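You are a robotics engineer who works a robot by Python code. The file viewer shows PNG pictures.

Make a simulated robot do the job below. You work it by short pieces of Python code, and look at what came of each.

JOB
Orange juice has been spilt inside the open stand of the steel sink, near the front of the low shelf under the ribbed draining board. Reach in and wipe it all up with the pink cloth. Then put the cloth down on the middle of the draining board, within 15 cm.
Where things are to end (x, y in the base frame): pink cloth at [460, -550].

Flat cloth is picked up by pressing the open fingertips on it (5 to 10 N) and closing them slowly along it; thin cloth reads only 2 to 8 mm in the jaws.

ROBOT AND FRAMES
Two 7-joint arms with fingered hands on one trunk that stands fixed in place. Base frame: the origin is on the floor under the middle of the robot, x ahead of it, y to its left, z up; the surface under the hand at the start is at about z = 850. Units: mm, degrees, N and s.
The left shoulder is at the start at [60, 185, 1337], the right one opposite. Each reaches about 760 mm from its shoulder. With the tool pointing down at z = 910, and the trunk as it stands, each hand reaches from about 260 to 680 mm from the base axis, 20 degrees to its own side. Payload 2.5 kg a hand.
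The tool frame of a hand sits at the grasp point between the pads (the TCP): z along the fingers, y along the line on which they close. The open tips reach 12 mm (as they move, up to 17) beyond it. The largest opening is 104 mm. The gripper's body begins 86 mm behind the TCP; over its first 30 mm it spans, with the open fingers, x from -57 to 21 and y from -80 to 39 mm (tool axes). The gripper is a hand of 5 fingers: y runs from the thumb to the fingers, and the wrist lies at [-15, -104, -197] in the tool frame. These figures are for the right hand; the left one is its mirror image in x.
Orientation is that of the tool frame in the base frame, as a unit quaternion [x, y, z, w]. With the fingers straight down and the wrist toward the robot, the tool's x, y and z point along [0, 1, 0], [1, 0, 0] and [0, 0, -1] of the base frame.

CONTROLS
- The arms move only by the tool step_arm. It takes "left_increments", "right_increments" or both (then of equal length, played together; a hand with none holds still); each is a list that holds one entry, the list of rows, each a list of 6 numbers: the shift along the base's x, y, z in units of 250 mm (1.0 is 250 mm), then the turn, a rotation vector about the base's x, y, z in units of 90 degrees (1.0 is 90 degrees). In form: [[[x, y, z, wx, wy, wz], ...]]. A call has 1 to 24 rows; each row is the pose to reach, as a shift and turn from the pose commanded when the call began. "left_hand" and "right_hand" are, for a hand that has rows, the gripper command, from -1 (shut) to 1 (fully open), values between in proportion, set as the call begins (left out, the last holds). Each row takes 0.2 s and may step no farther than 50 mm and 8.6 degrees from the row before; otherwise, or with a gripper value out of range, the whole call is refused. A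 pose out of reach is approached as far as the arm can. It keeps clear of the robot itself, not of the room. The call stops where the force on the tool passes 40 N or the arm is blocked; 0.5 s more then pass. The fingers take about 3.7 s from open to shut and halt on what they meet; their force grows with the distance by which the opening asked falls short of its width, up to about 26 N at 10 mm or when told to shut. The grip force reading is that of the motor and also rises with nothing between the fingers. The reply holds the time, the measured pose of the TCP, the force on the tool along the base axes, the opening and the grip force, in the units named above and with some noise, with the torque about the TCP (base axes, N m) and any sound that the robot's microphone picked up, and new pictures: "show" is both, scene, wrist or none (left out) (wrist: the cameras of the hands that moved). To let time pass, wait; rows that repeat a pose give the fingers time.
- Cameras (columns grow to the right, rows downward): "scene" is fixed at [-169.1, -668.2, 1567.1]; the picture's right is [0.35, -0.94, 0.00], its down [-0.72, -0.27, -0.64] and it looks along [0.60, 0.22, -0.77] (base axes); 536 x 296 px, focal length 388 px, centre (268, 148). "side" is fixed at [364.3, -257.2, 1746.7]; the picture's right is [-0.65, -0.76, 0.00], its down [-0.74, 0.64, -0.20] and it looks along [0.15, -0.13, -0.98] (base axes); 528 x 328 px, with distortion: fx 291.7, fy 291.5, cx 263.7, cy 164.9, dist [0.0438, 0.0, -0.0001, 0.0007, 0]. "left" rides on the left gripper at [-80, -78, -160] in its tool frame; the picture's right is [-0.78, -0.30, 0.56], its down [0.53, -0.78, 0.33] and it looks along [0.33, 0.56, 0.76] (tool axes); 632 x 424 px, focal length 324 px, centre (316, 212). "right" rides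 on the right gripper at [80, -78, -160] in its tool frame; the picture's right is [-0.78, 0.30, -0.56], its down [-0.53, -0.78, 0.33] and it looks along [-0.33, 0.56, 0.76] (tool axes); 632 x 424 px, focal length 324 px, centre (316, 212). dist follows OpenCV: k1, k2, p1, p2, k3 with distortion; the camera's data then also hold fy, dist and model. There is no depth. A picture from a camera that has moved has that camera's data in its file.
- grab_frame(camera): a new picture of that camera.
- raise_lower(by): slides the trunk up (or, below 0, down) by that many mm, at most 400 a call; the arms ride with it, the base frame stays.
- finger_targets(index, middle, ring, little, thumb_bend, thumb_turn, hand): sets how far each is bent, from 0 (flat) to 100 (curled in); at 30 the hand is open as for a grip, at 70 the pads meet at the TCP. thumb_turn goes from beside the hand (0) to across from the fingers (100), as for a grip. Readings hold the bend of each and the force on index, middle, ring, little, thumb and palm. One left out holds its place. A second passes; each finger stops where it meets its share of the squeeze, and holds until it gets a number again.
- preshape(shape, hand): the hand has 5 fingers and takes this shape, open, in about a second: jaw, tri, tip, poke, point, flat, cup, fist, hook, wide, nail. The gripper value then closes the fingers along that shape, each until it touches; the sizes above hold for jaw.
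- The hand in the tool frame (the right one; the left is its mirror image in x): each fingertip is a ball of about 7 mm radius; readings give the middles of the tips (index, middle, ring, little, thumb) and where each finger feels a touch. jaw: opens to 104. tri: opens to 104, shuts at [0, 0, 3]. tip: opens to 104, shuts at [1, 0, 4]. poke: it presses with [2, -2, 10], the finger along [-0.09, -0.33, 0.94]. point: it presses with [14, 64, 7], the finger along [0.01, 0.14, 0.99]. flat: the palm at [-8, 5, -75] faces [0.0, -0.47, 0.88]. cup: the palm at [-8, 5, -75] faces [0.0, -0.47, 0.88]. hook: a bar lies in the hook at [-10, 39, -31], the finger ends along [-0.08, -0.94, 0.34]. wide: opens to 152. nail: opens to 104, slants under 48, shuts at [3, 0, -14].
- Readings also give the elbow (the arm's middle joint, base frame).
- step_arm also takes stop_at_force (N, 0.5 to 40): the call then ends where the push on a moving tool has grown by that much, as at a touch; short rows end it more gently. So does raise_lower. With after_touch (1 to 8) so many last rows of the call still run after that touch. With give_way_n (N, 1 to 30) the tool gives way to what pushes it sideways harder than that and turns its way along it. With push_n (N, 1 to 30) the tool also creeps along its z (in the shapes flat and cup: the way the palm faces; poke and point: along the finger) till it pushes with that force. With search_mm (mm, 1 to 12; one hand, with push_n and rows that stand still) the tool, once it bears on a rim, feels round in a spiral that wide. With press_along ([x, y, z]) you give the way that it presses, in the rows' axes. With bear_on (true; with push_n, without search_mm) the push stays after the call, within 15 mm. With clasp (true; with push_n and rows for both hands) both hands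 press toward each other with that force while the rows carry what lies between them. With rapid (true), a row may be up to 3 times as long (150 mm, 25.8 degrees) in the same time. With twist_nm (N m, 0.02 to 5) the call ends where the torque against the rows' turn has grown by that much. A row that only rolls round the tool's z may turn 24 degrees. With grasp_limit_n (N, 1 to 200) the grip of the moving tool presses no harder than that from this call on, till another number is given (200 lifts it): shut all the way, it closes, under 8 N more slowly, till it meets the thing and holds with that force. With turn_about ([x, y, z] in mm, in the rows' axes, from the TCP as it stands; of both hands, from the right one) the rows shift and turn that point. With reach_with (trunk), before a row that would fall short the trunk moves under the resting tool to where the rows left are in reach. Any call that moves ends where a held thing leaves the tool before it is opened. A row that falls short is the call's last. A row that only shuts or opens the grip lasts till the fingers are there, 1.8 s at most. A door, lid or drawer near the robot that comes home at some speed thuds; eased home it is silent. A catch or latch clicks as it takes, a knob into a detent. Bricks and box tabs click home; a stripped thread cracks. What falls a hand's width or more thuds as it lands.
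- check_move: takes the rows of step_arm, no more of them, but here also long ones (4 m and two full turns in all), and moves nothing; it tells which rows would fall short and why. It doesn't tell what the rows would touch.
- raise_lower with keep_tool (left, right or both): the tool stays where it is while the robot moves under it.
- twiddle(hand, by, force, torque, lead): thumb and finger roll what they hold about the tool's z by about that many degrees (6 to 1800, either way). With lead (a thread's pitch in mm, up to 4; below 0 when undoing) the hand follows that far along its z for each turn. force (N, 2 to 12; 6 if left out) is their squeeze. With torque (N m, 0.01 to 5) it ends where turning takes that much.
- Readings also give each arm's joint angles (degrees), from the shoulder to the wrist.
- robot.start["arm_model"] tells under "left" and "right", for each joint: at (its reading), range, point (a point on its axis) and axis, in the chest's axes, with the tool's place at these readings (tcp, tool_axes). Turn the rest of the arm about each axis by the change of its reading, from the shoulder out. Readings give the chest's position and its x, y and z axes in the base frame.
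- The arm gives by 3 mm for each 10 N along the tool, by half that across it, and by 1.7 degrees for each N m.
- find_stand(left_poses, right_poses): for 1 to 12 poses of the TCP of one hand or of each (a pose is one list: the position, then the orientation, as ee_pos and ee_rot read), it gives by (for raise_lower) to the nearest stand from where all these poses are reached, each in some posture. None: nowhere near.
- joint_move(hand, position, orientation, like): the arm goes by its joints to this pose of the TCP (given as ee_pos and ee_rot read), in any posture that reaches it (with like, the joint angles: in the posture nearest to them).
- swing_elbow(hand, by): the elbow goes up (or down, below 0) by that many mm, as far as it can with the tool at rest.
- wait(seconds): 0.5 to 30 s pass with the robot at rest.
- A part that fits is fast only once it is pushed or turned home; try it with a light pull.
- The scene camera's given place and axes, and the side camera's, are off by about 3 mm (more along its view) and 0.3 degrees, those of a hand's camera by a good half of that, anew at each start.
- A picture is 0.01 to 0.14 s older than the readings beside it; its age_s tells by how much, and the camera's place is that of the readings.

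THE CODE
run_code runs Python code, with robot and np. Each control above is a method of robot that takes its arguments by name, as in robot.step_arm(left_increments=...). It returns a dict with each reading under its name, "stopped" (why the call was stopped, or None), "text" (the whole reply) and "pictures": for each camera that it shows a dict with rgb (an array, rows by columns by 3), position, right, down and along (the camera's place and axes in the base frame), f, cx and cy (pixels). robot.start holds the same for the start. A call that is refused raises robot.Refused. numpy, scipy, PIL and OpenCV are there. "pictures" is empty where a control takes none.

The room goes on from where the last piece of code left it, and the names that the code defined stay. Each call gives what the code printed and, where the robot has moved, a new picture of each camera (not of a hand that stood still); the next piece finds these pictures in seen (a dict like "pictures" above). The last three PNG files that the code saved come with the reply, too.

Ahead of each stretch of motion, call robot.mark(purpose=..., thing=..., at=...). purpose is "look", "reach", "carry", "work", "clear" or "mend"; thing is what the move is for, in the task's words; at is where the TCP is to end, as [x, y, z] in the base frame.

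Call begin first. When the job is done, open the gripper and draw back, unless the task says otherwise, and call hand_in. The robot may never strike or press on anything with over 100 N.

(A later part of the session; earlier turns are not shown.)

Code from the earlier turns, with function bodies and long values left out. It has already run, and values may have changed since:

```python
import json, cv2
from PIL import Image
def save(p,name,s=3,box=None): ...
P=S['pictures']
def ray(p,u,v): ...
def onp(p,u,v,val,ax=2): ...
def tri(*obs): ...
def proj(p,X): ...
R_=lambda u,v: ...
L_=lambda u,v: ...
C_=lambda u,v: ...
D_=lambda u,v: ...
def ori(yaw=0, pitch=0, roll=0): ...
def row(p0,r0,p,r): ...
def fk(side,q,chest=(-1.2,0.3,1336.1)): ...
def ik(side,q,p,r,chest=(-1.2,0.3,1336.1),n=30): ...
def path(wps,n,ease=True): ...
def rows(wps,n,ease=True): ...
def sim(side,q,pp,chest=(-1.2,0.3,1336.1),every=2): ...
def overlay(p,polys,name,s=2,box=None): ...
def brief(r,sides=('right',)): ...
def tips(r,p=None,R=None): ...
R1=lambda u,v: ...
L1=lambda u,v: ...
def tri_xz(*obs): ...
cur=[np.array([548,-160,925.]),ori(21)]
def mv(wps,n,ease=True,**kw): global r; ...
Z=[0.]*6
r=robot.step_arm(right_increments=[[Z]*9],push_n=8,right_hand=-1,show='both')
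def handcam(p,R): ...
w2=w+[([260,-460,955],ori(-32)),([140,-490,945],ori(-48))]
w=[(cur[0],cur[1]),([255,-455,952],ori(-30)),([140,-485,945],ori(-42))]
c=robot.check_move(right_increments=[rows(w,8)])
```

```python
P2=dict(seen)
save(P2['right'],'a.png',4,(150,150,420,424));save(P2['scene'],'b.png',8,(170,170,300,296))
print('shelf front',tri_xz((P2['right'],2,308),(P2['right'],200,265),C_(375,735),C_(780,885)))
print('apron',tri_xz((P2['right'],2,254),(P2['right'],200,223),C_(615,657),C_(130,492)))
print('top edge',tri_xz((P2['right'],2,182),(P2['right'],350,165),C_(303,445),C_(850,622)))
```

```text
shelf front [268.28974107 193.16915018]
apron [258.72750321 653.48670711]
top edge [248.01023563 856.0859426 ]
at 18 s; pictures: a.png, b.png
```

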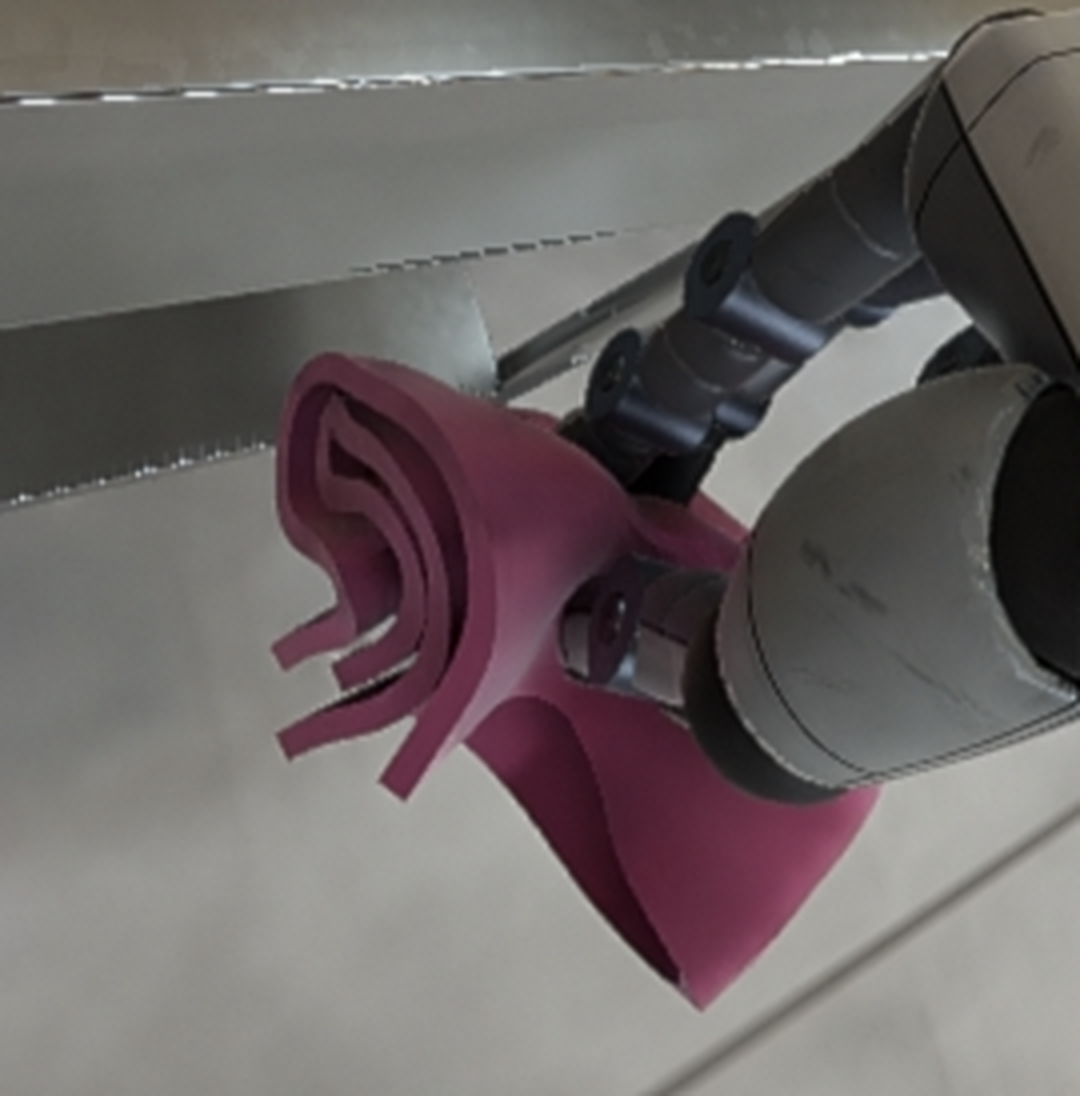

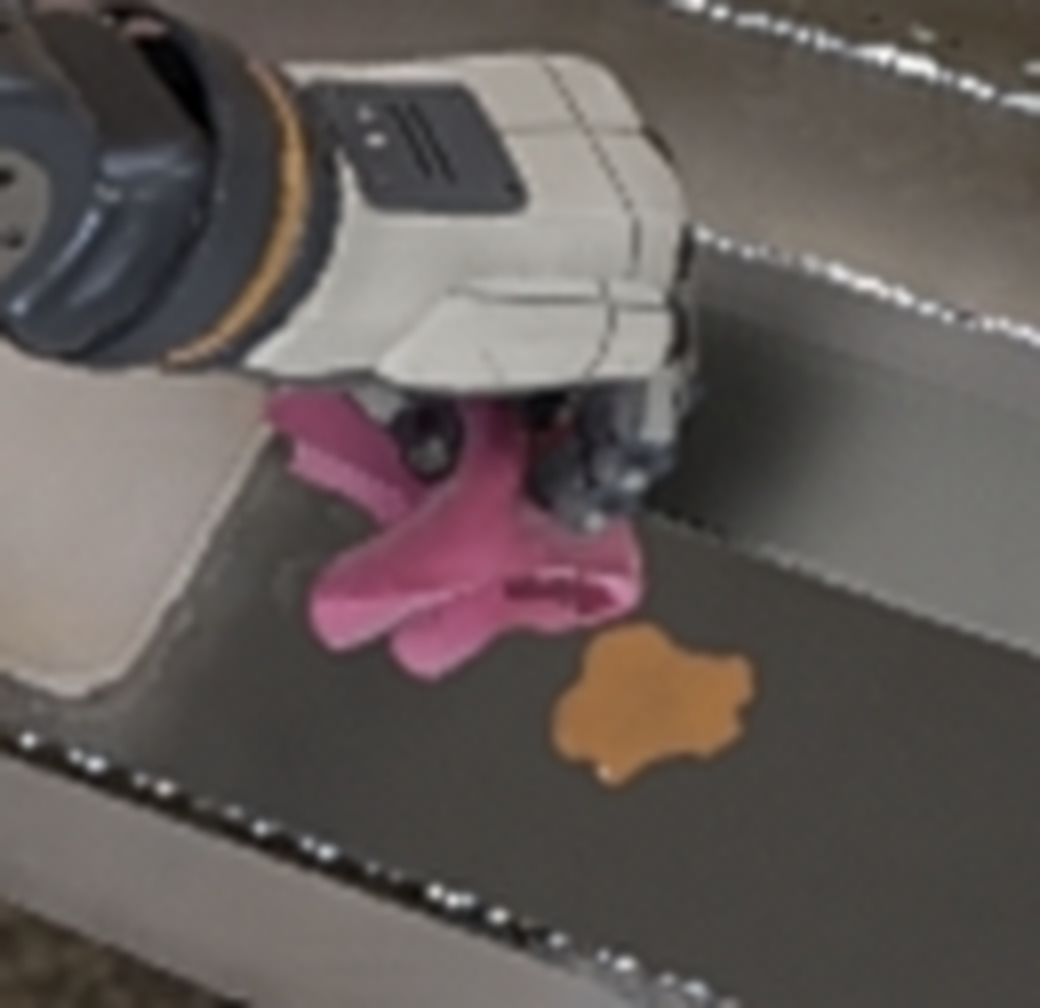

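```python
robot.mark(purpose='carry',thing='pink cloth',at=[140,-485,315])
r=robot.raise_lower(by=-400);brief(r,('right','left'))
```

```text
stopped: None t 23.7 chest [0.3, -0.9, 936.0]
{'ee_pos': [140.3, -486.5, 546.8], 'ee_rot': [0.914, 0.406, -0.001, 0.0], 'contact_force': [0.6, -0.2, -0.9], 'moment': [0.01, -0.02, 0.06], 'finger_gap': 0.0, 'grasp_force': 25.8, 'shape': 'jaw', 'bend': [70.0, 68.0, 71.0, 72.0, 65.0, 100.0], 'finger forces': [0.0, 0.1, 0.1, 0.0, 0.0, 0.0], 'fingertips': [[7.2, 3.4, 3.7], [-5.0, 7.1, 5.9], [-28.2, 1.9, 1.7], [-41.7, 1.8, -12.2], [-5.9, -17.1, 3.1]], 'joint angles': [-56.2, 13.9, 53.0, 117.3, 43.1, -47.5, 8.9], 'elbow': [-148.5, -262.6, 782.5]}
{'ee_pos': [110.1, 460.8, 536.7], 'ee_rot': [0.131, 0.991, 0.0, -0.003], 'contact_force': [-0.6, 0.1, -0.2], 'moment': [0.01, 0.02, 0.02], 'finger_gap': 103.4, 'grasp_force': 0.1, 'shape': 'jaw', 'bend': [30.0, 30.0, 30.0, 30.0, 30.0, 97.0], 'finger forces': [0.0, 0.0, 0.0, 0.0, 0.0, 0.0], 'fingertips': [[-5.9, 57.8, 2.7], [10.9, 58.5, 3.9], [28.6, 59.5, 0.0], [42.6, 58.0, -18.8], [-0.3, -58.9, 3.0]], 'joint angles': [-57.7, 9.4, 42.0, 127.4, 7.6, -60.7, 60.0], 'elbow': [-154.4, 242.1, 783.1]}
{'trunk travel left (down, up)': [-332.0, 608.0]}
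at 24 s; pictures: scene, right, left, side
```

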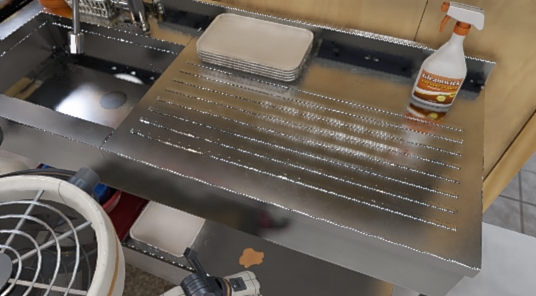

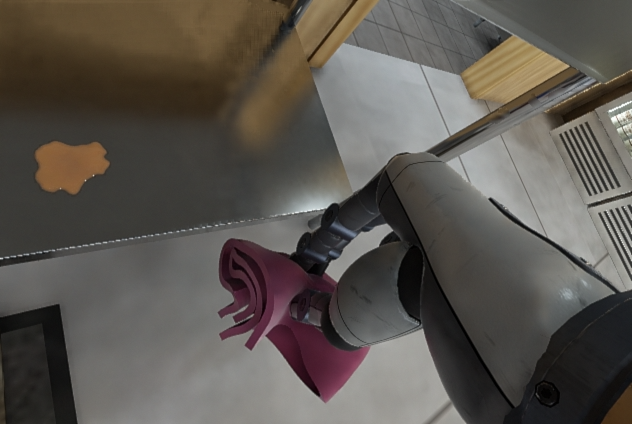

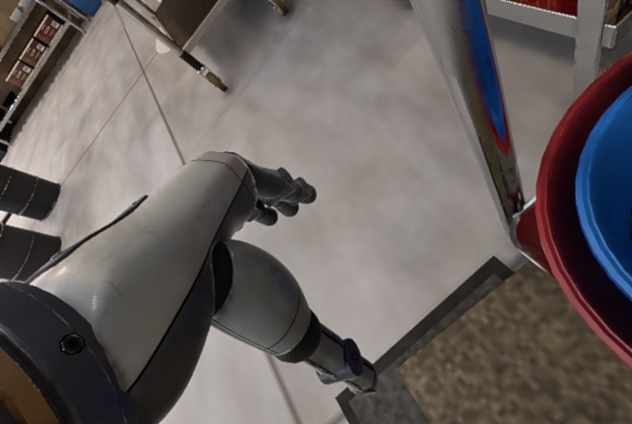

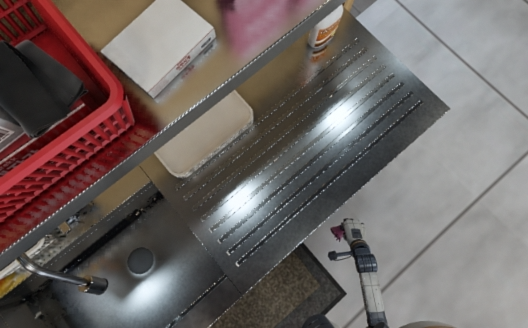

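```python
P3=dict(seen)
def spill(p,box,smin=90,vmin=110):
    hsv=cv2.cvtColor(p['rgb'],cv2.COLOR_RGB2HSV);m=((hsv[...,0]>8)&(hsv[...,0]<22)&(hsv[...,1]>smin)&(hsv[...,2]>vmin)).astype(np.uint8)
    k=np.zeros_like(m);k[box[1]:box[3],box[0]:box[2]]=1;m*=k
    v,u=np.nonzero(m);return u+.5,v+.5
u1,v1=spill(P3['right'],(25,135,120,200),vmin=90);u2,v2=spill(P['scene'],(230,240,275,275))
print(tri((P3['right'],u1.mean(),v1.mean()),(P['scene'],u2.mean(),v2.mean())))
for z in (185,195,205):
  for p,u,v in((P3['right'],u1,v1),(P['scene'],u2,v2)):
    X=np.array([onp(p,a,b,z) for a,b in zip(u,v)]);print(z,X.min(0).round(),X.max(0).round(),X.mean(0).round())
print('shelf front',tri_xz((P3['right'],2,259),(P3['right'],300,212),C_(375,730),C_(780,880)))
print('left cam',P3['left']['position'])
for z in (330,360,390,420):
    a=np.array([onp(P3['left'],*uv,z) for uv in [(630,55),(575,100),(545,150),(537,200),(552,275),(590,330),(630,368)]]);b=np.array([onp(*L1(*uv),z) for uv in [(615,465),(578,650),(690,920),(1005,1195)]])
    def circ(a):
        s=np.linalg.lstsq(np.c_[2*a[:,:2],np.ones(len(a))],(a[:,:2]**2).sum(1),rcond=None)[0];return s[:2].round(),np.sqrt(s[2]+s[:2]@s[:2]).round()
    print(z,circ(a),circ(b))
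save(P3['right'],'a.png',4,(0,100,330,300))
```

```text
(array([ 385.8, -396.2,  193.3]), [0.3, 0.3])
185 [ 346. -445.  185.] [ 427. -359.  185.] [ 390. -397.  185.]
185 [ 348. -440.  185.] [ 425. -356.  185.] [ 390. -394.  185.]
195 [ 342. -444.  195.] [ 422. -360.  195.] [ 385. -397.  195.]
195 [ 345. -441.  195.] [ 420. -358.  195.] [ 386. -396.  195.]
205 [ 338. -443.  205.] [ 416. -360.  205.] [ 380. -396.  205.]
205 [ 341. -443.  205.] [ 416. -361.  205.] [ 382. -398.  205.]
shelf front [246.13344019 279.37962004]
left cam [167.4 363.6 696.1]
330 (array([388., 323.]), np.float64(190.0)) (array([387., 323.]), np.float64(188.0))
360 (array([370., 326.]), np.float64(175.0)) (array([379., 325.]), np.float64(181.0))
390 (array([352., 330.]), np.float64(159.0)) (array([370., 327.]), np.float64(173.0))
420 (array([333., 333.]), np.float64(144.0)) (array([362., 328.]), np.float64(166.0))
at 24 s; pictures: a.png
```

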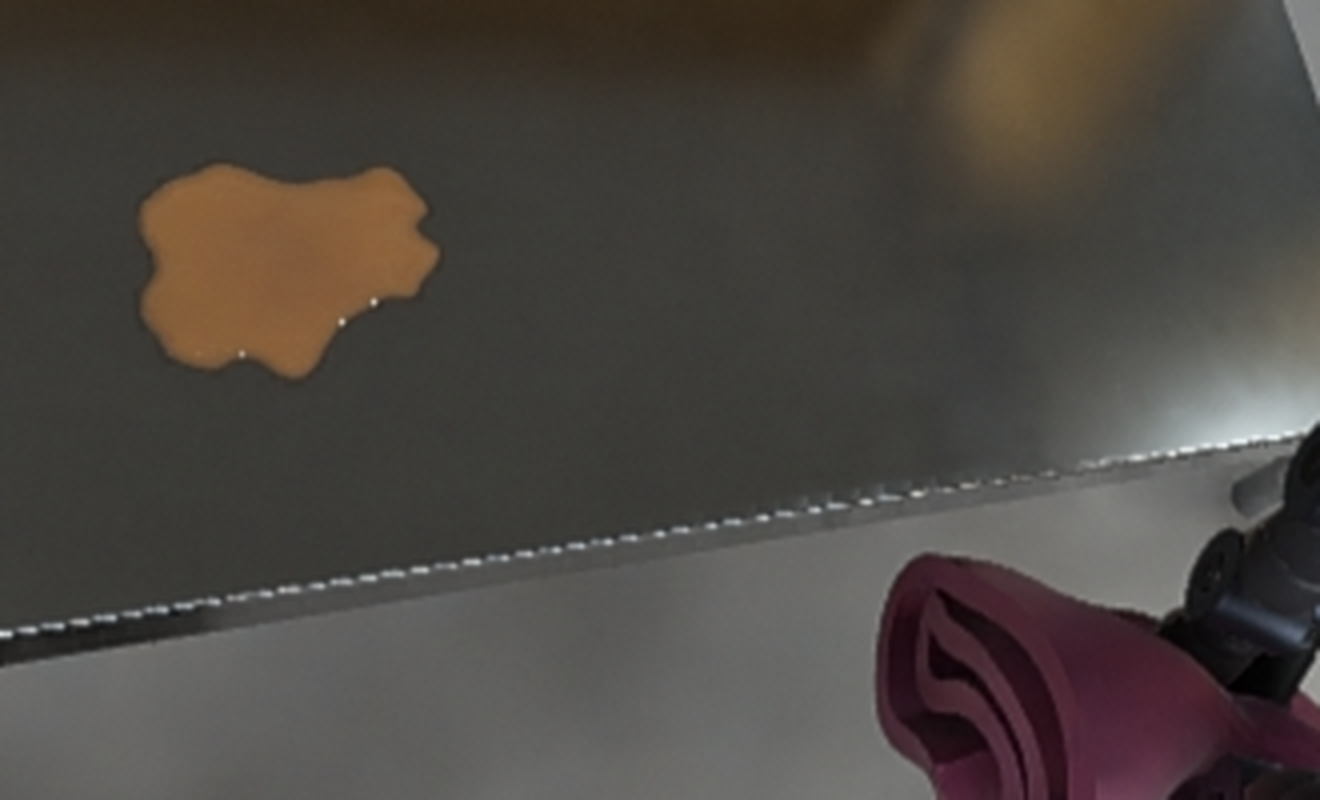

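```python
r=robot.raise_lower(by=-235);brief(r,('right','left'))
SP=np.array([onp(P3['right'],a,b,193) for a,b in zip(u1,v1)])
for yw in (0,-20,-30,-42,-60):
    T=ori(yw).inv().apply(SP-[385,-397,193]);print(yw,T.min(0).round(),T.max(0).round())
```

```text
stopped: None t 27.0 chest [-0.8, 0.6, 700.0]
{'ee_pos': [140.3, -486.6, 312.5], 'ee_rot': [0.914, 0.406, -0.001, 0.0], 'contact_force': [-0.1, -0.8, -0.5], 'moment': [0.01, -0.01, 0.03], 'finger_gap': 0.0, 'grasp_force': 26.3, 'shape': 'jaw', 'bend': [70.0, 68.0, 71.0, 72.0, 65.0, 100.0], 'finger forces': [0.1, 0.0, 0.0, 0.0, 0.0, 0.0], 'fingertips': [[7.2, 3.4, 3.7], [-5.0, 7.1, 5.9], [-28.2, 1.9, 1.7], [-41.7, 1.8, -12.2], [-5.9, -17.1, 3.1]], 'joint angles': [-56.2, 13.9, 53.1, 117.5, 43.1, -47.6, 8.9], 'elbow': [-146.9, -264.8, 548.3]}
{'ee_pos': [111.1, 461.2, 302.7], 'ee_rot': [0.132, 0.991, 0.001, -0.002], 'contact_force': [0.9, -0.9, -0.9], 'moment': [-0.03, -0.04, 0.01], 'finger_gap': 103.4, 'grasp_force': 0.2, 'shape': 'jaw', 'bend': [30.0, 30.0, 30.0, 30.0, 30.0, 97.0], 'finger forces': [0.0, 0.0, 0.1, 0.1, 0.0, 0.1], 'fingertips': [[-5.9, 57.8, 2.7], [10.9, 58.5, 3.9], [28.6, 59.5, 0.0], [42.6, 58.0, -18.8], [-0.3, -58.9, 3.0]], 'joint angles': [-57.8, 9.4, 42.2, 127.7, 7.8, -60.9, 59.9], 'elbow': [-156.1, 238.8, 544.2]}
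{'trunk travel left (down, up)': [-97.0, 843.0]}
0 [-47. -42.   0.] [37. 38.  0.]
-20 [-44. -43.   0.] [39. 47.  0.]
-30 [-41. -44.   0.] [40. 51.  0.]
-42 [-36. -45.   0.] [40. 53.  0.]
-60 [-37. -43.   0.] [40. 52.  0.]
at 27 s; pictures: scene, right, left, side
```

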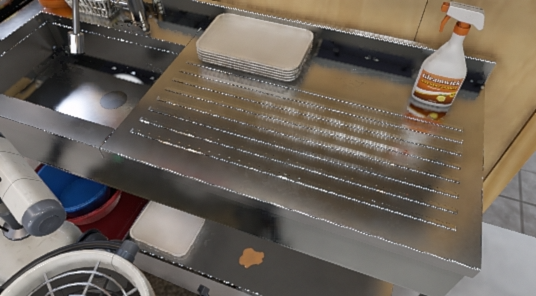

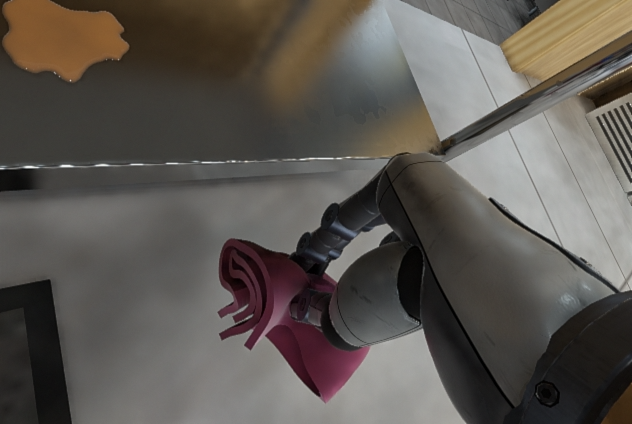

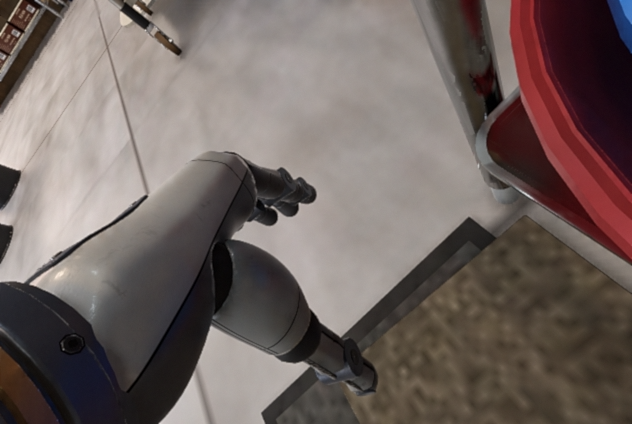

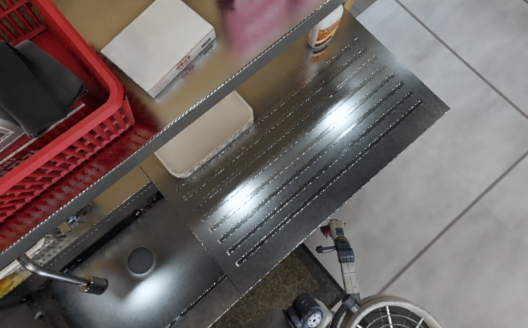

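```python
P4=dict(seen)
print(tri((P4['right'],74,82),(P3['right'],297/4,100+378/4)),tri((P4['right'],129,46),(P3['right'],438/4,100+255/4)))
print('front',tri_xz((P4['right'],65,166),(P4['right'],300,159),(P3['right'],20,256),(P3['right'],250,220)))
A_=np.array([.5,.866,0]);B_=np.array([.866,-.5,0]);C0=np.array([385,-397,0.])
def W(a,b,z): return C0+(a+5)*A_+(b+5)*B_+[0,0,z]
cur[0]=np.array(r['right_ee_pos']);RW=ori(-30)
w=[(cur[0],cur[1]),([260,-425,295],ori(-35)),(W(33,-52,245),RW)]
test=rows(w,9)+[row(cur[0],cur[1],W(a,b,210),RW) for a,b in [(33,-52),(33,60),(11,60),(11,-55),(-11,-55),(-11,65),(-33,65),(-33,-55)]]
c=robot.check_move(right_increments=[test]);print(c['text'])
if 'every row is in reach' in c['text']:
    robot.mark(purpose='carry',thing='pink cloth',at=W(33,-52,213).round().tolist())
    mv(w[1:],9)
    if not r['stopped']: mv([(W(33,-52,203),RW)],12,ease=False,stop_at_force=4,show='both')
```

```text
(array([ 336.5, -396.8,  206.4]), [0.9, 0.9]) (array([ 379.4, -442.7,  207.6]), [0.2, 0.2])
front [264.76883461 206.2706142 ]
every row is in reach
right fingertips at the last pose, as now bent (base frame): [[334.0, -391.0, 204.0], [331.0, -403.0, 202.0], [316.0, -421.0, 207.0], [309.0, -433.0, 220.0], [310.0, -392.0, 205.0]]
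stopped: None t 29.1 chest [-0.8, 0.6, 700.5]
{'ee_pos': [361.6, -339.5, 242.3], 'ee_rot': [0.866, 0.499, 0.001, -0.001], 'contact_force': [0.5, 0.3, -0.1], 'moment': [0.02, -0.01, -0.05], 'finger_gap': 0.0, 'grasp_force': 25.8, 'shape': 'jaw', 'bend': [70.0, 68.0, 71.0, 72.0, 65.0, 100.0], 'finger forces': [0.0, 0.0, 0.0, 0.1, 0.1, 0.0], 'fingertips': [[7.4, 3.7, 3.8], [-5.5, 6.0, 6.1], [-28.6, 0.8, 1.1], [-41.7, 1.8, -12.2], [-3.9, -17.0, 3.9]], 'joint angles': [-15.4, 12.2, 14.9, 105.8, 1.9, -58.8, 23.0], 'elbow': [8.2, -244.2, 441.5]}
{"right joints allow a turn about the tool's z of": [30.0, -200.0], 'trunk travel left (down, up)': [-97.0, 843.0]}
stopped: stopped in row 6 (right hand): the force on the tool changed by as much as was asked; the commanded pose now lies on the row's line, as far along as the tool got t 30.7 chest [-0.9, 0.7, 700.5]
{'ee_pos': [364.3, -339.7, 231.1], 'ee_rot': [0.866, 0.499, 0.002, -0.001], 'contact_force': [0.4, -1.0, 3.1], 'moment': [0.01, 0.03, 0.01], 'finger_gap': 0.0, 'grasp_force': 25.9, 'shape': 'jaw', 'bend': [70.0, 68.0, 71.0, 72.0, 65.0, 100.0], 'finger forces': [0.0, 0.0, 0.1, 0.0, 0.0, 0.1], 'fingertips': [[7.4, 3.7, 3.8], [-5.5, 6.0, 6.1], [-28.6, 0.8, 1.1], [-41.7, 1.8, -12.2], [-3.8, -18.5, 4.3]], 'joint angles': [-14.9, 11.8, 14.7, 103.0, 1.5, -56.3, 23.0], 'elbow': [11.5, -245.1, 442.1]}
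{"right joints allow a turn about the tool's z of": [30.0, -200.0], 'trunk travel left (down, up)': [-97.0, 843.0], 'stopped in row 6 (right hand)': "the force on the tool changed by as much as was asked; the commanded pose now lies on the row's line, as far along as the tool got"}
at 31 s; pictures: scene, right, side
```

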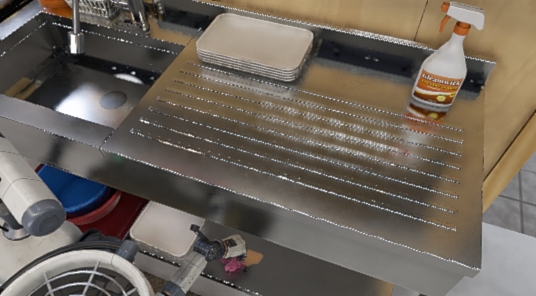

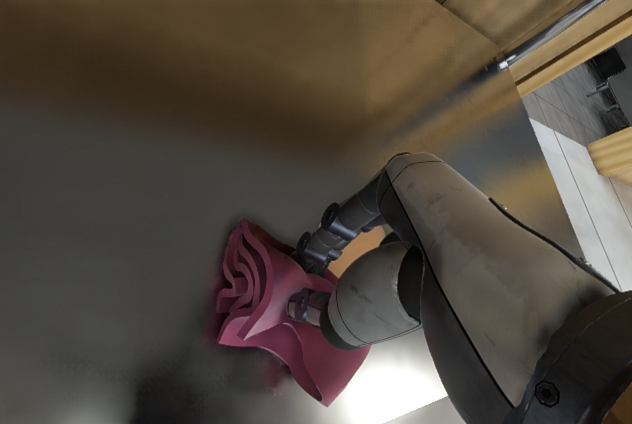

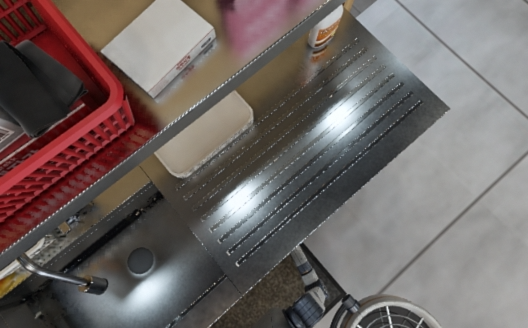

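```python
C0=np.array([380,-397,0.]);z=cur[0][2]
robot.mark(purpose='work',thing='orange juice',at=W(8,-52,z).round().tolist())
mv([(W(32,0,z),RW),(W(32,48,z),RW),(W(21,60,z),RW),(W(10,48,z),RW),(W(10,0,z),RW),(W(8,-52,z),RW)],22,push_n=5,show='both')
save(r['pictures']['right'],'a.png',3,(120,100,450,424));save(r['pictures']['scene'],'b.png',8,(180,210,300,296))
```

```text
stopped: None t 35.6 chest [-0.9, 0.7, 700.5]
{'ee_pos': [346.9, -362.9, 230.7], 'ee_rot': [0.867, 0.499, 0.005, 0.002], 'contact_force': [0.7, -0.3, 5.7], 'moment': [-0.01, 0.01, 0.01], 'finger_gap': 0.0, 'grasp_force': 25.4, 'shape': 'jaw', 'bend': [70.0, 68.0, 71.0, 72.0, 65.0, 100.0], 'finger forces': [0.1, 0.1, 0.0, 0.0, 0.0, 0.0], 'fingertips': [[7.4, 3.7, 3.8], [-5.5, 6.0, 6.1], [-28.6, 0.8, 1.1], [-41.7, 1.8, -12.2], [-3.8, -16.9, 3.9]], 'joint angles': [-18.2, 14.0, 18.0, 103.1, 6.3, -53.6, 20.6], 'elbow': [-2.2, -256.7, 449.6]}
{"right joints allow a turn about the tool's z of": [30.0, -200.0], 'trunk travel left (down, up)': [-97.0, 843.0]}
at 36 s; pictures: scene, right, side, a.png, b.png
```

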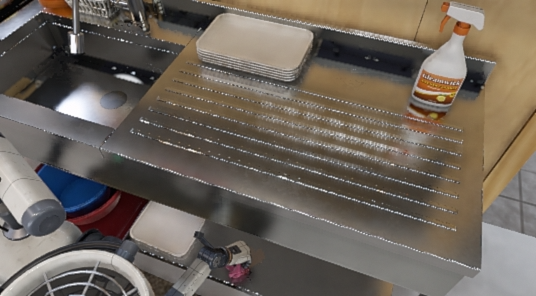

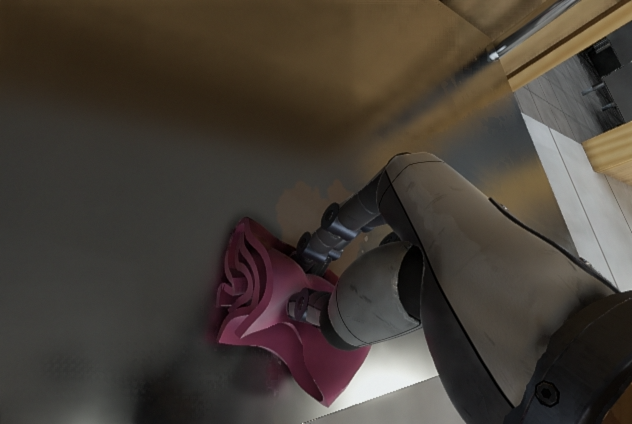

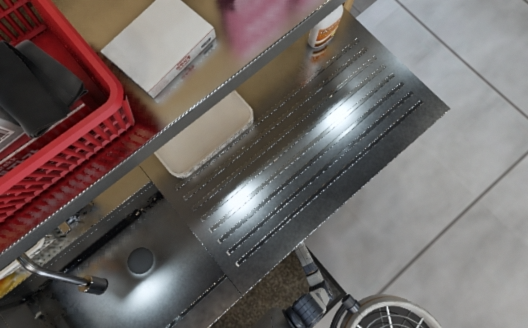

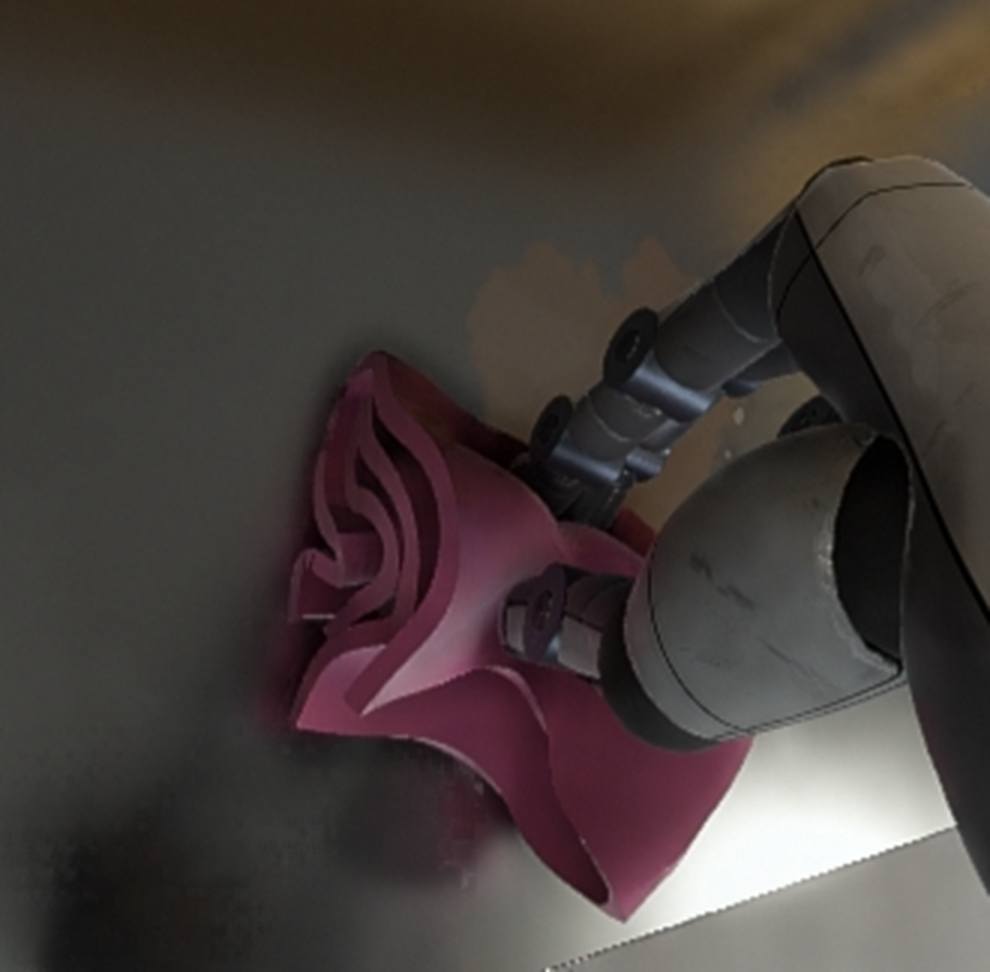

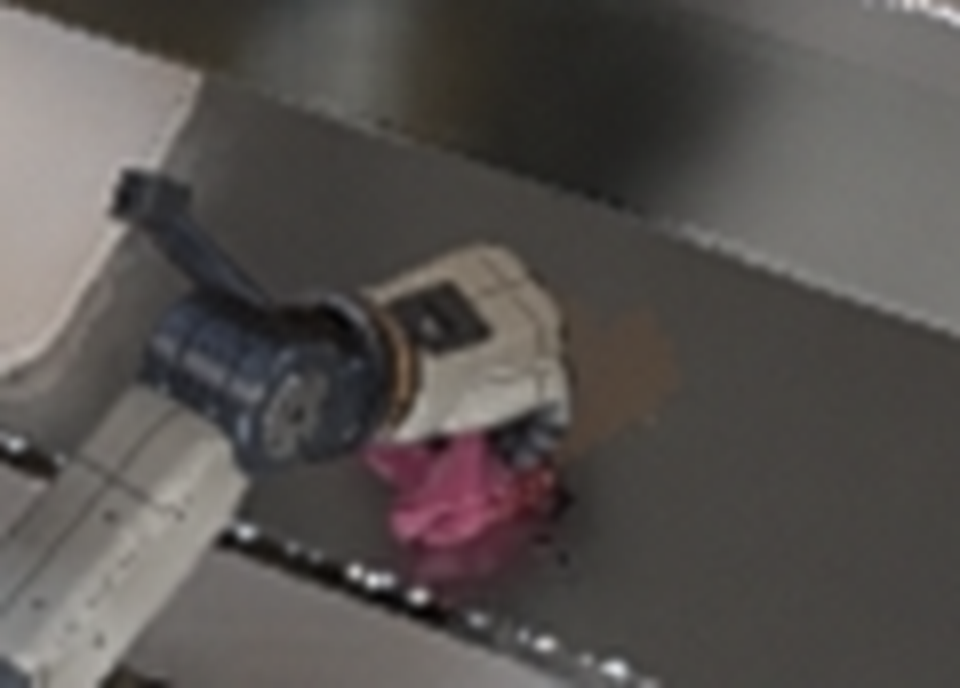

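```python
def top(p,name=None,z=206,box=(280,500,-520,-280),s=4,gain=2.5):
    xs=np.arange(box[1],box[0],-1/s);ys=np.arange(box[3],box[2],-1/s)
    X=np.stack([*np.meshgrid(xs,ys,indexing='ij'),np.full((len(xs),len(ys)),z)],-1)-p['position']
    d=X@p['along'];u=p['cx']+p['f']*(X@p['right'])/d-.5;v=p['cy']+p['f']*(X@p['down'])/d-.5
    im=cv2.remap(p['rgb'],u.astype(np.float32),v.astype(np.float32),cv2.INTER_CUBIC)
    im=np.clip(im*gain,0,255).astype(np.uint8)
    for x in range(300,box[1],50):
        for y in range(-500,box[3],50):
            c=(int((box[3]-y)*s),int((box[1]-x)*s));cv2.circle(im,c,2,(0,255,0),-1);cv2.putText(im,f'{x},{y}',c,0,.35,(0,255,0))
    if name: Image.fromarray(im).save(name)
    return im
top(r['pictures']['right'],'a.png')
z=cur[0][2]
robot.mark(purpose='work',thing='orange juice',at=W(-30,-50,z).round().tolist())
mv([(W(-8,-45,z),RW),(W(-10,5,z),RW),(W(-10,55,z),RW),(W(-20,68,z),RW),(W(-30,55,z),RW),(W(-30,0,z),RW),(W(-30,-50,z),RW)],24,push_n=7,show='both')
top(r['pictures']['right'],'b.png');top(r['pictures']['scene'],'c.png',gain=2)
```

```text
stopped: None t 40.8 chest [-1.0, 0.8, 700.5]
{'ee_pos': [328.6, -397.2, 228.0], 'ee_rot': [0.867, 0.498, 0.003, 0.004], 'contact_force': [1.7, -0.6, 6.9], 'moment': [0.02, 0.03, 0.01], 'finger_gap': 0.0, 'grasp_force': 25.6, 'shape': 'jaw', 'bend': [70.0, 68.0, 71.0, 72.0, 65.0, 100.0], 'finger forces': [0.0, 0.0, 0.0, 0.0, 0.0, 0.1], 'fingertips': [[7.4, 3.7, 3.8], [-5.5, 6.0, 6.1], [-28.6, 0.8, 1.1], [-41.7, 1.8, -12.2], [-3.8, -16.9, 3.9]], 'joint angles': [-21.4, 17.8, 22.0, 101.2, 13.3, -50.4, 17.3], 'elbow': [-18.1, -274.9, 459.2]}
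{"right joints allow a turn about the tool's z of": [40.0, -180.0], 'trunk travel left (down, up)': [-97.0, 843.0]}
at 41 s; pictures: scene, right, side, a.png, b.png, c.png
```

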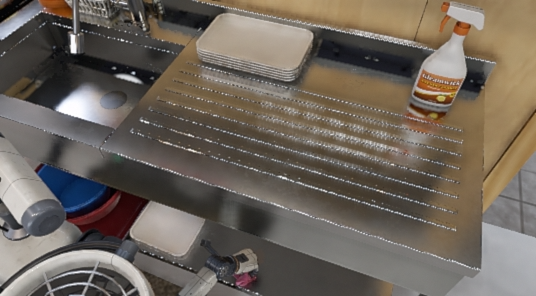

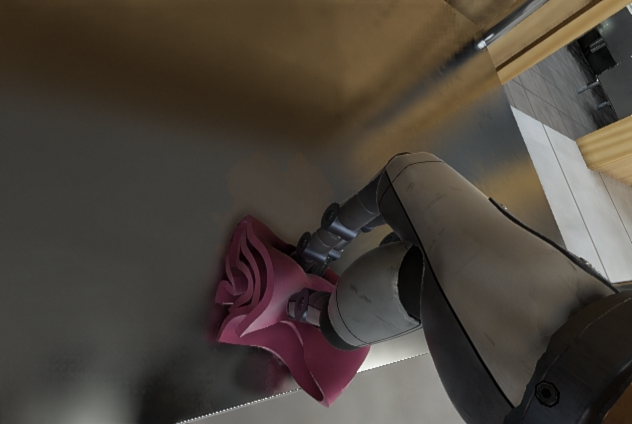

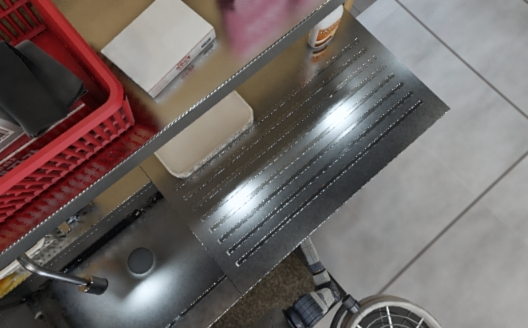

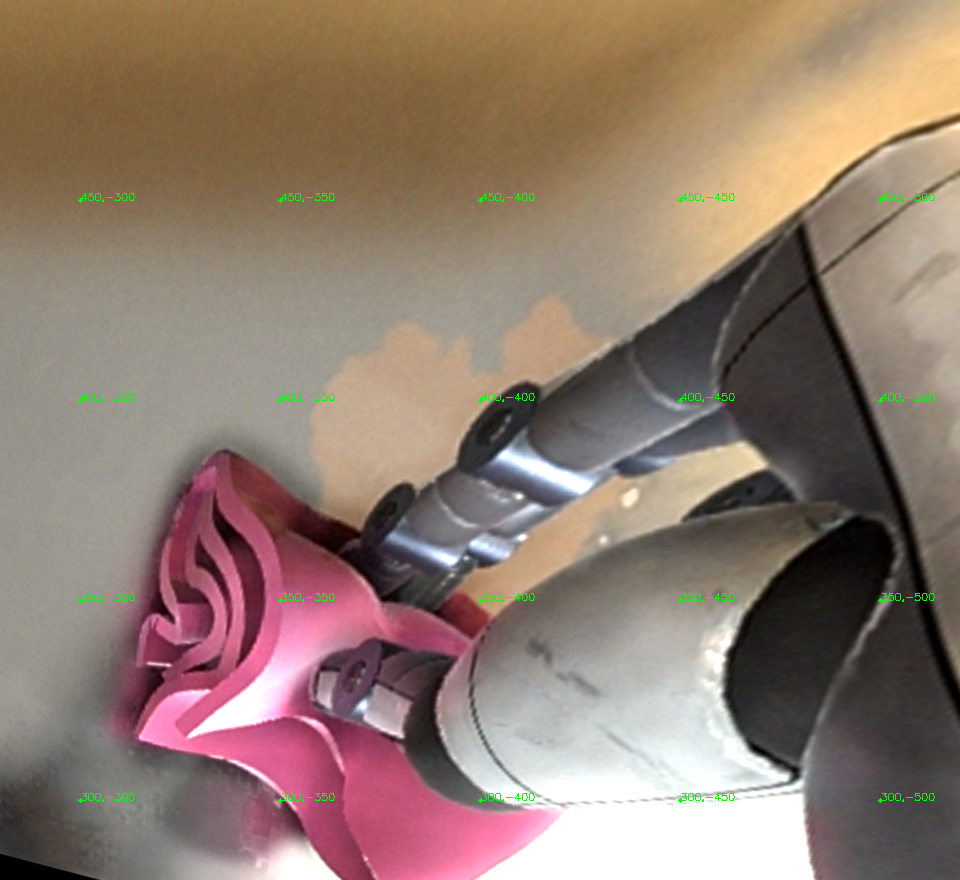

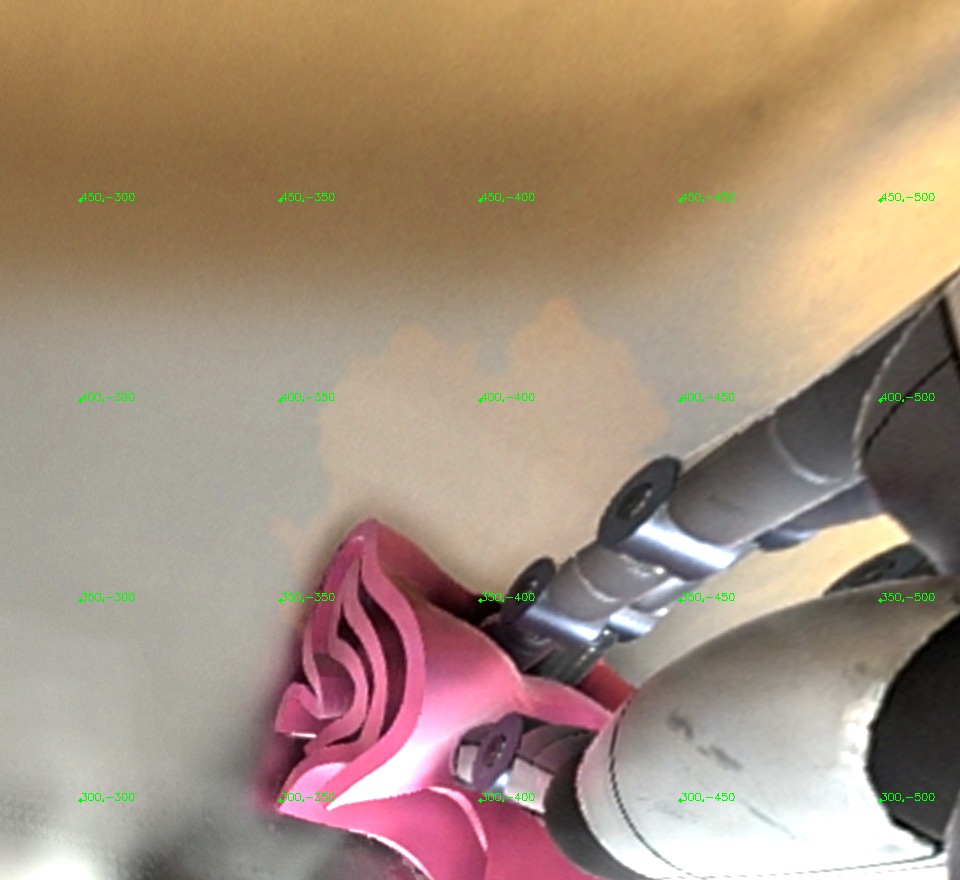

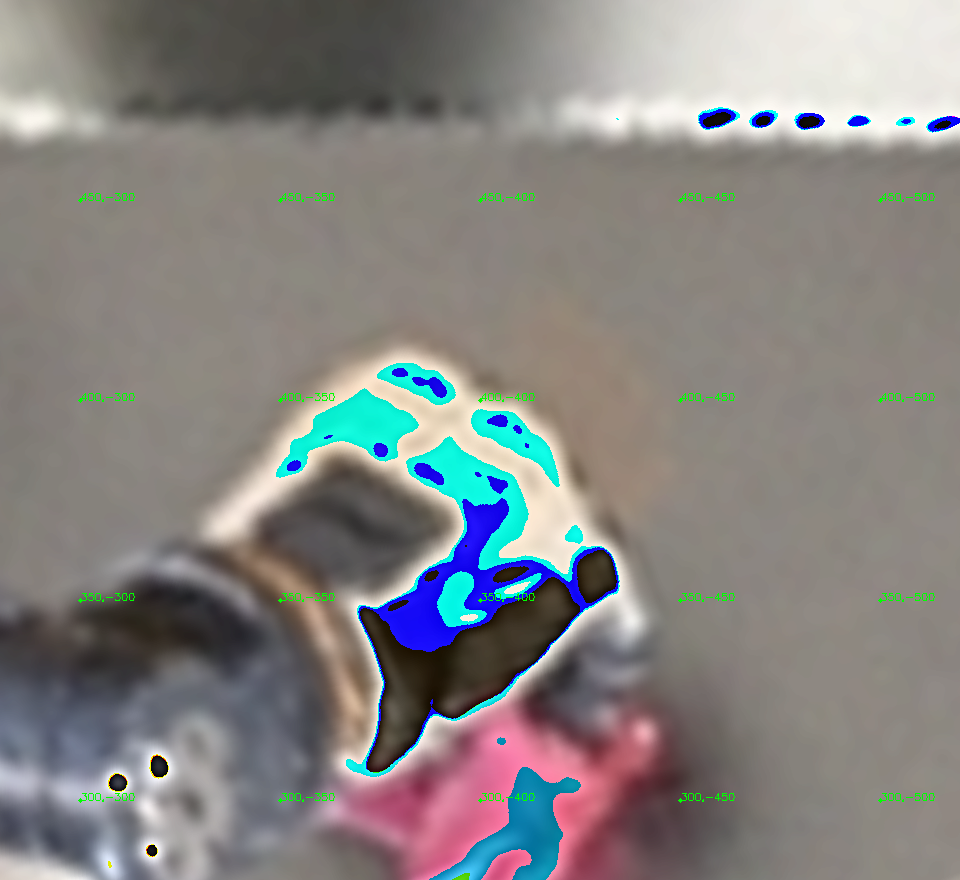

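```python
def tint(p,pts,z=206,k=2):
    out=[]
    for x,y in pts:
        u,v=proj(p,[x,y,z]).astype(int);c=p['rgb'][v-k:v+k+1,u-k:u+k+1].reshape(-1,3).mean(0);out.append(round(float(c[0]-c[2]),1))
    return out
TP=[(400,-340),(400,-375),(385,-390),(405,-420),(395,-435)]
print('before',tint(r['pictures']['right'],TP))
z=cur[0][2]
robot.mark(purpose='work',thing='orange juice',at=W(28,-55,z).round().tolist())
mv([(W(-22,5,z),RW),(W(-20,55,z),RW),(W(-11,68,z),RW),(W(-3,55,z),RW),(W(-3,0,z),RW),(W(-3,-45,z),RW),(W(4,-57,z),RW)],22,ease=False,push_n=8)
if not r['stopped']:
    z=cur[0][2]
    mv([(W(12,-45,z),RW),(W(13,5,z),RW),(W(13,55,z),RW),(W(22,68,z),RW),(W(30,55,z),RW),(W(30,0,z),RW),(W(28,-55,z),RW)],23,ease=False,push_n=8,show='both')
    top(r['pictures']['right'],'b.png');save(r['pictures']['scene'],'c.png',8,(180,210,300,296));print(tint(r['pictures']['right'],TP))
```

```text
before [6.0, 15.4, 14.4, 18.2, 17.6]
stopped: None t 45.6 chest [-1.0, 0.8, 700.5]
{'ee_pos': [340.4, -361.8, 228.0], 'ee_rot': [0.867, 0.498, 0.002, 0.004], 'contact_force': [1.5, -1.8, 8.0], 'moment': [-0.03, 0.03, -0.02], 'finger_gap': 0.0, 'grasp_force': 25.5, 'shape': 'jaw', 'bend': [70.0, 68.0, 71.0, 72.0, 65.0, 100.0], 'finger forces': [0.1, 0.1, 0.0, 0.0, 0.0, 0.1], 'fingertips': [[7.4, 3.7, 3.8], [-5.5, 6.0, 6.1], [-28.6, 0.8, 1.1], [-41.7, 1.8, -12.2], [-3.8, -16.9, 3.9]], 'joint angles': [-19.7, 13.6, 18.4, 103.9, 6.1, -52.9, 20.5], 'elbow': [-9.8, -251.6, 448.6]}
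{"right joints allow a turn about the tool's z of": [30.0, -200.0], 'trunk travel left (down, up)': [-97.0, 843.0]}
stopped: None t 50.6 chest [-1.0, 0.8, 700.5]
{'ee_pos': [353.3, -344.7, 228.5], 'ee_rot': [0.867, 0.498, 0.004, 0.005], 'contact_force': [2.0, -1.5, 8.1], 'moment': [-0.01, 0.06, -0.01], 'finger_gap': 0.0, 'grasp_force': 25.8, 'shape': 'jaw', 'bend': [70.0, 68.0, 71.0, 72.0, 65.0, 100.0], 'finger forces': [0.0, 0.0, 0.0, 0.0, 0.0, 0.0], 'fingertips': [[7.4, 3.7, 3.8], [-5.5, 6.0, 6.1], [-28.6, 0.8, 1.1], [-41.7, 1.8, -12.2], [-3.8, -16.9, 3.9]], 'joint angles': [-17.2, 11.4, 16.0, 103.8, 2.1, -54.3, 22.1], 'elbow': [0.9, -245.8, 445.3]}
{"right joints allow a turn about the tool's z of": [30.0, -200.0], 'trunk travel left (down, up)': [-97.0, 843.0]}
[4.7, 7.5, -4.9, -2.2, 1.6]
at 51 s; pictures: scene, right, side, b.png, c.png
```

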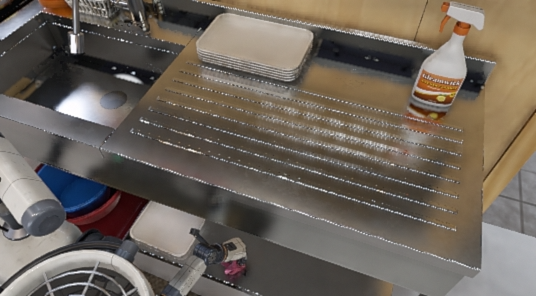

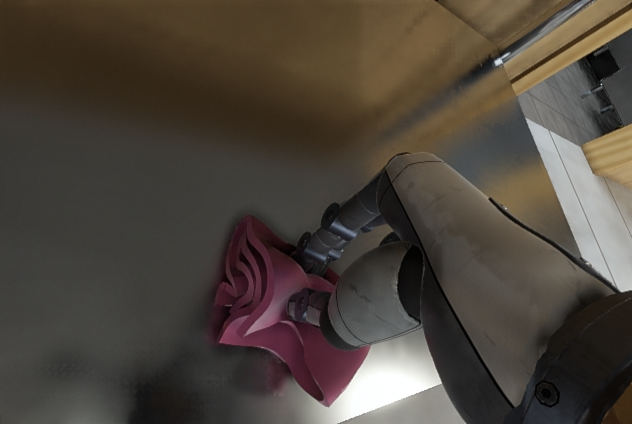

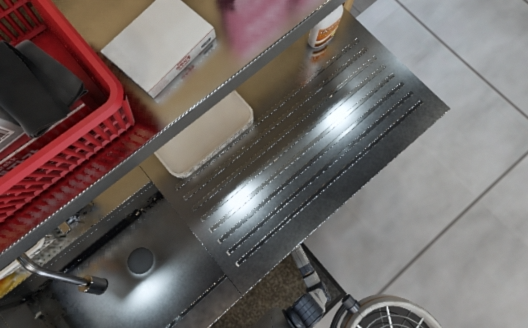

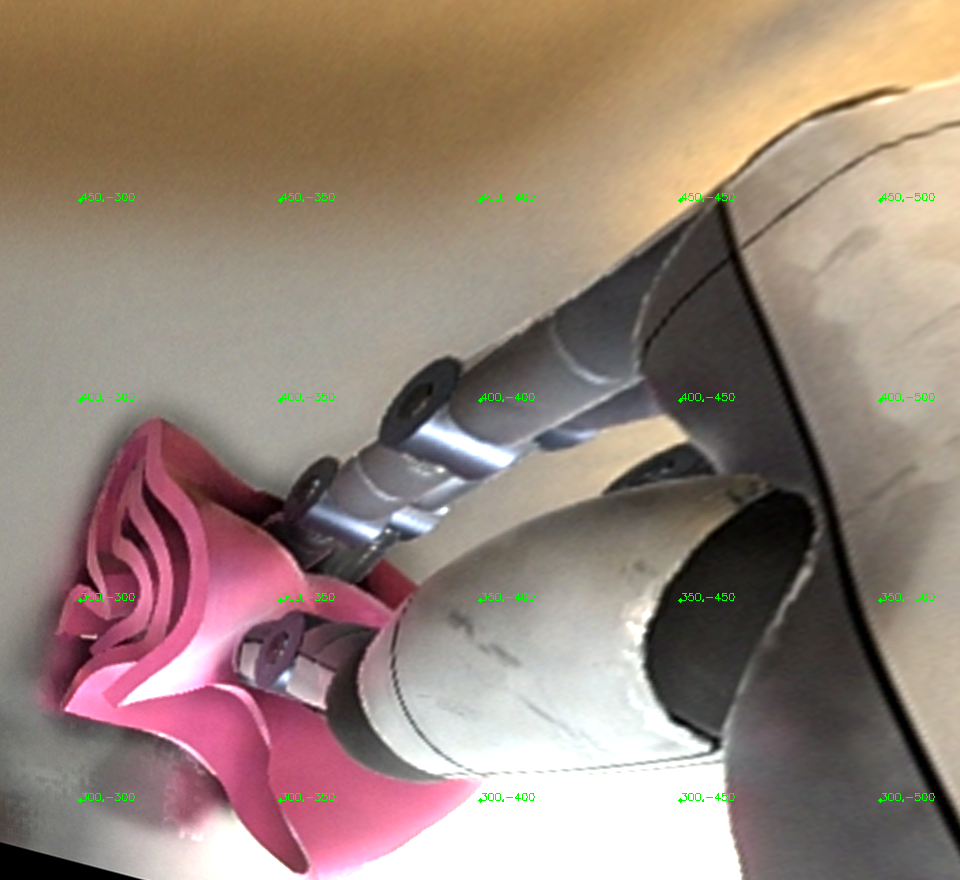

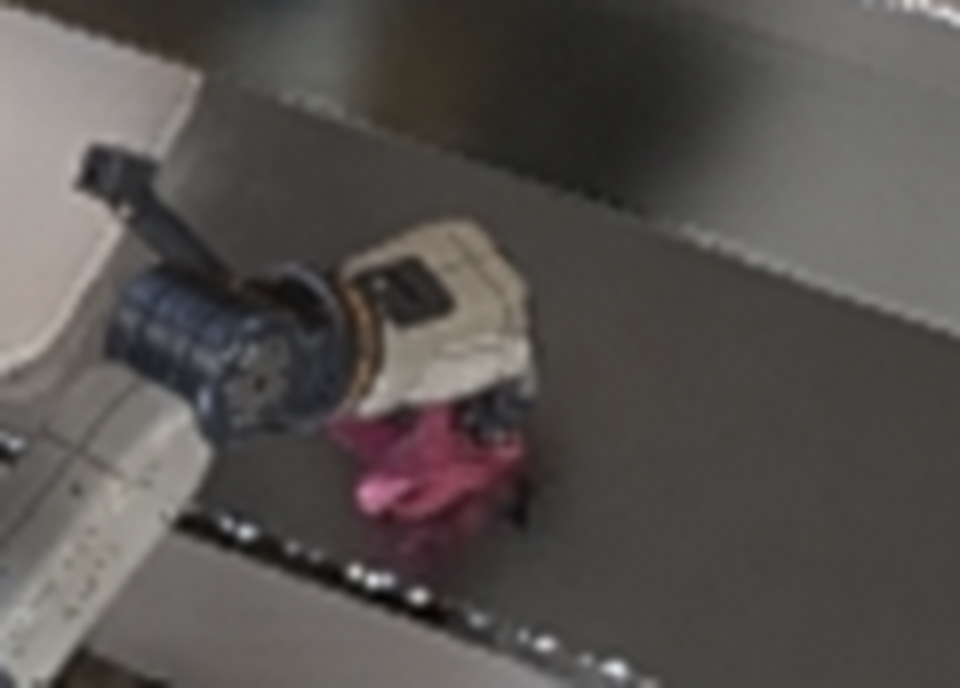

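```python
def avg(cam,n=8):
    fs=[]
    for _ in range(n):
        g=robot.grab_frame(camera=cam);p=g['pictures'][cam] if 'pictures' in g else g
        fs.append(p['rgb'].astype(np.float32))
    p=dict(p);p['rgb']=np.mean(fs,0);return p
def chroma(p,lo=0,hi=20,sg=.8):
    q=dict(p);d=cv2.GaussianBlur(p['rgb'][...,0].astype(np.float32)-p['rgb'][...,2],(0,0),sg)
    q['rgb']=np.repeat((np.clip((d-lo)/(hi-lo),0,1)*255)[...,None],3,2).astype(np.float32);return q
ar=avg('right');asc=avg('scene')
top(chroma(ar),'a.png',gain=1.);top(chroma(asc),'b.png',gain=1.)
```

```text
at 51 s; pictures: a.png, b.png
```

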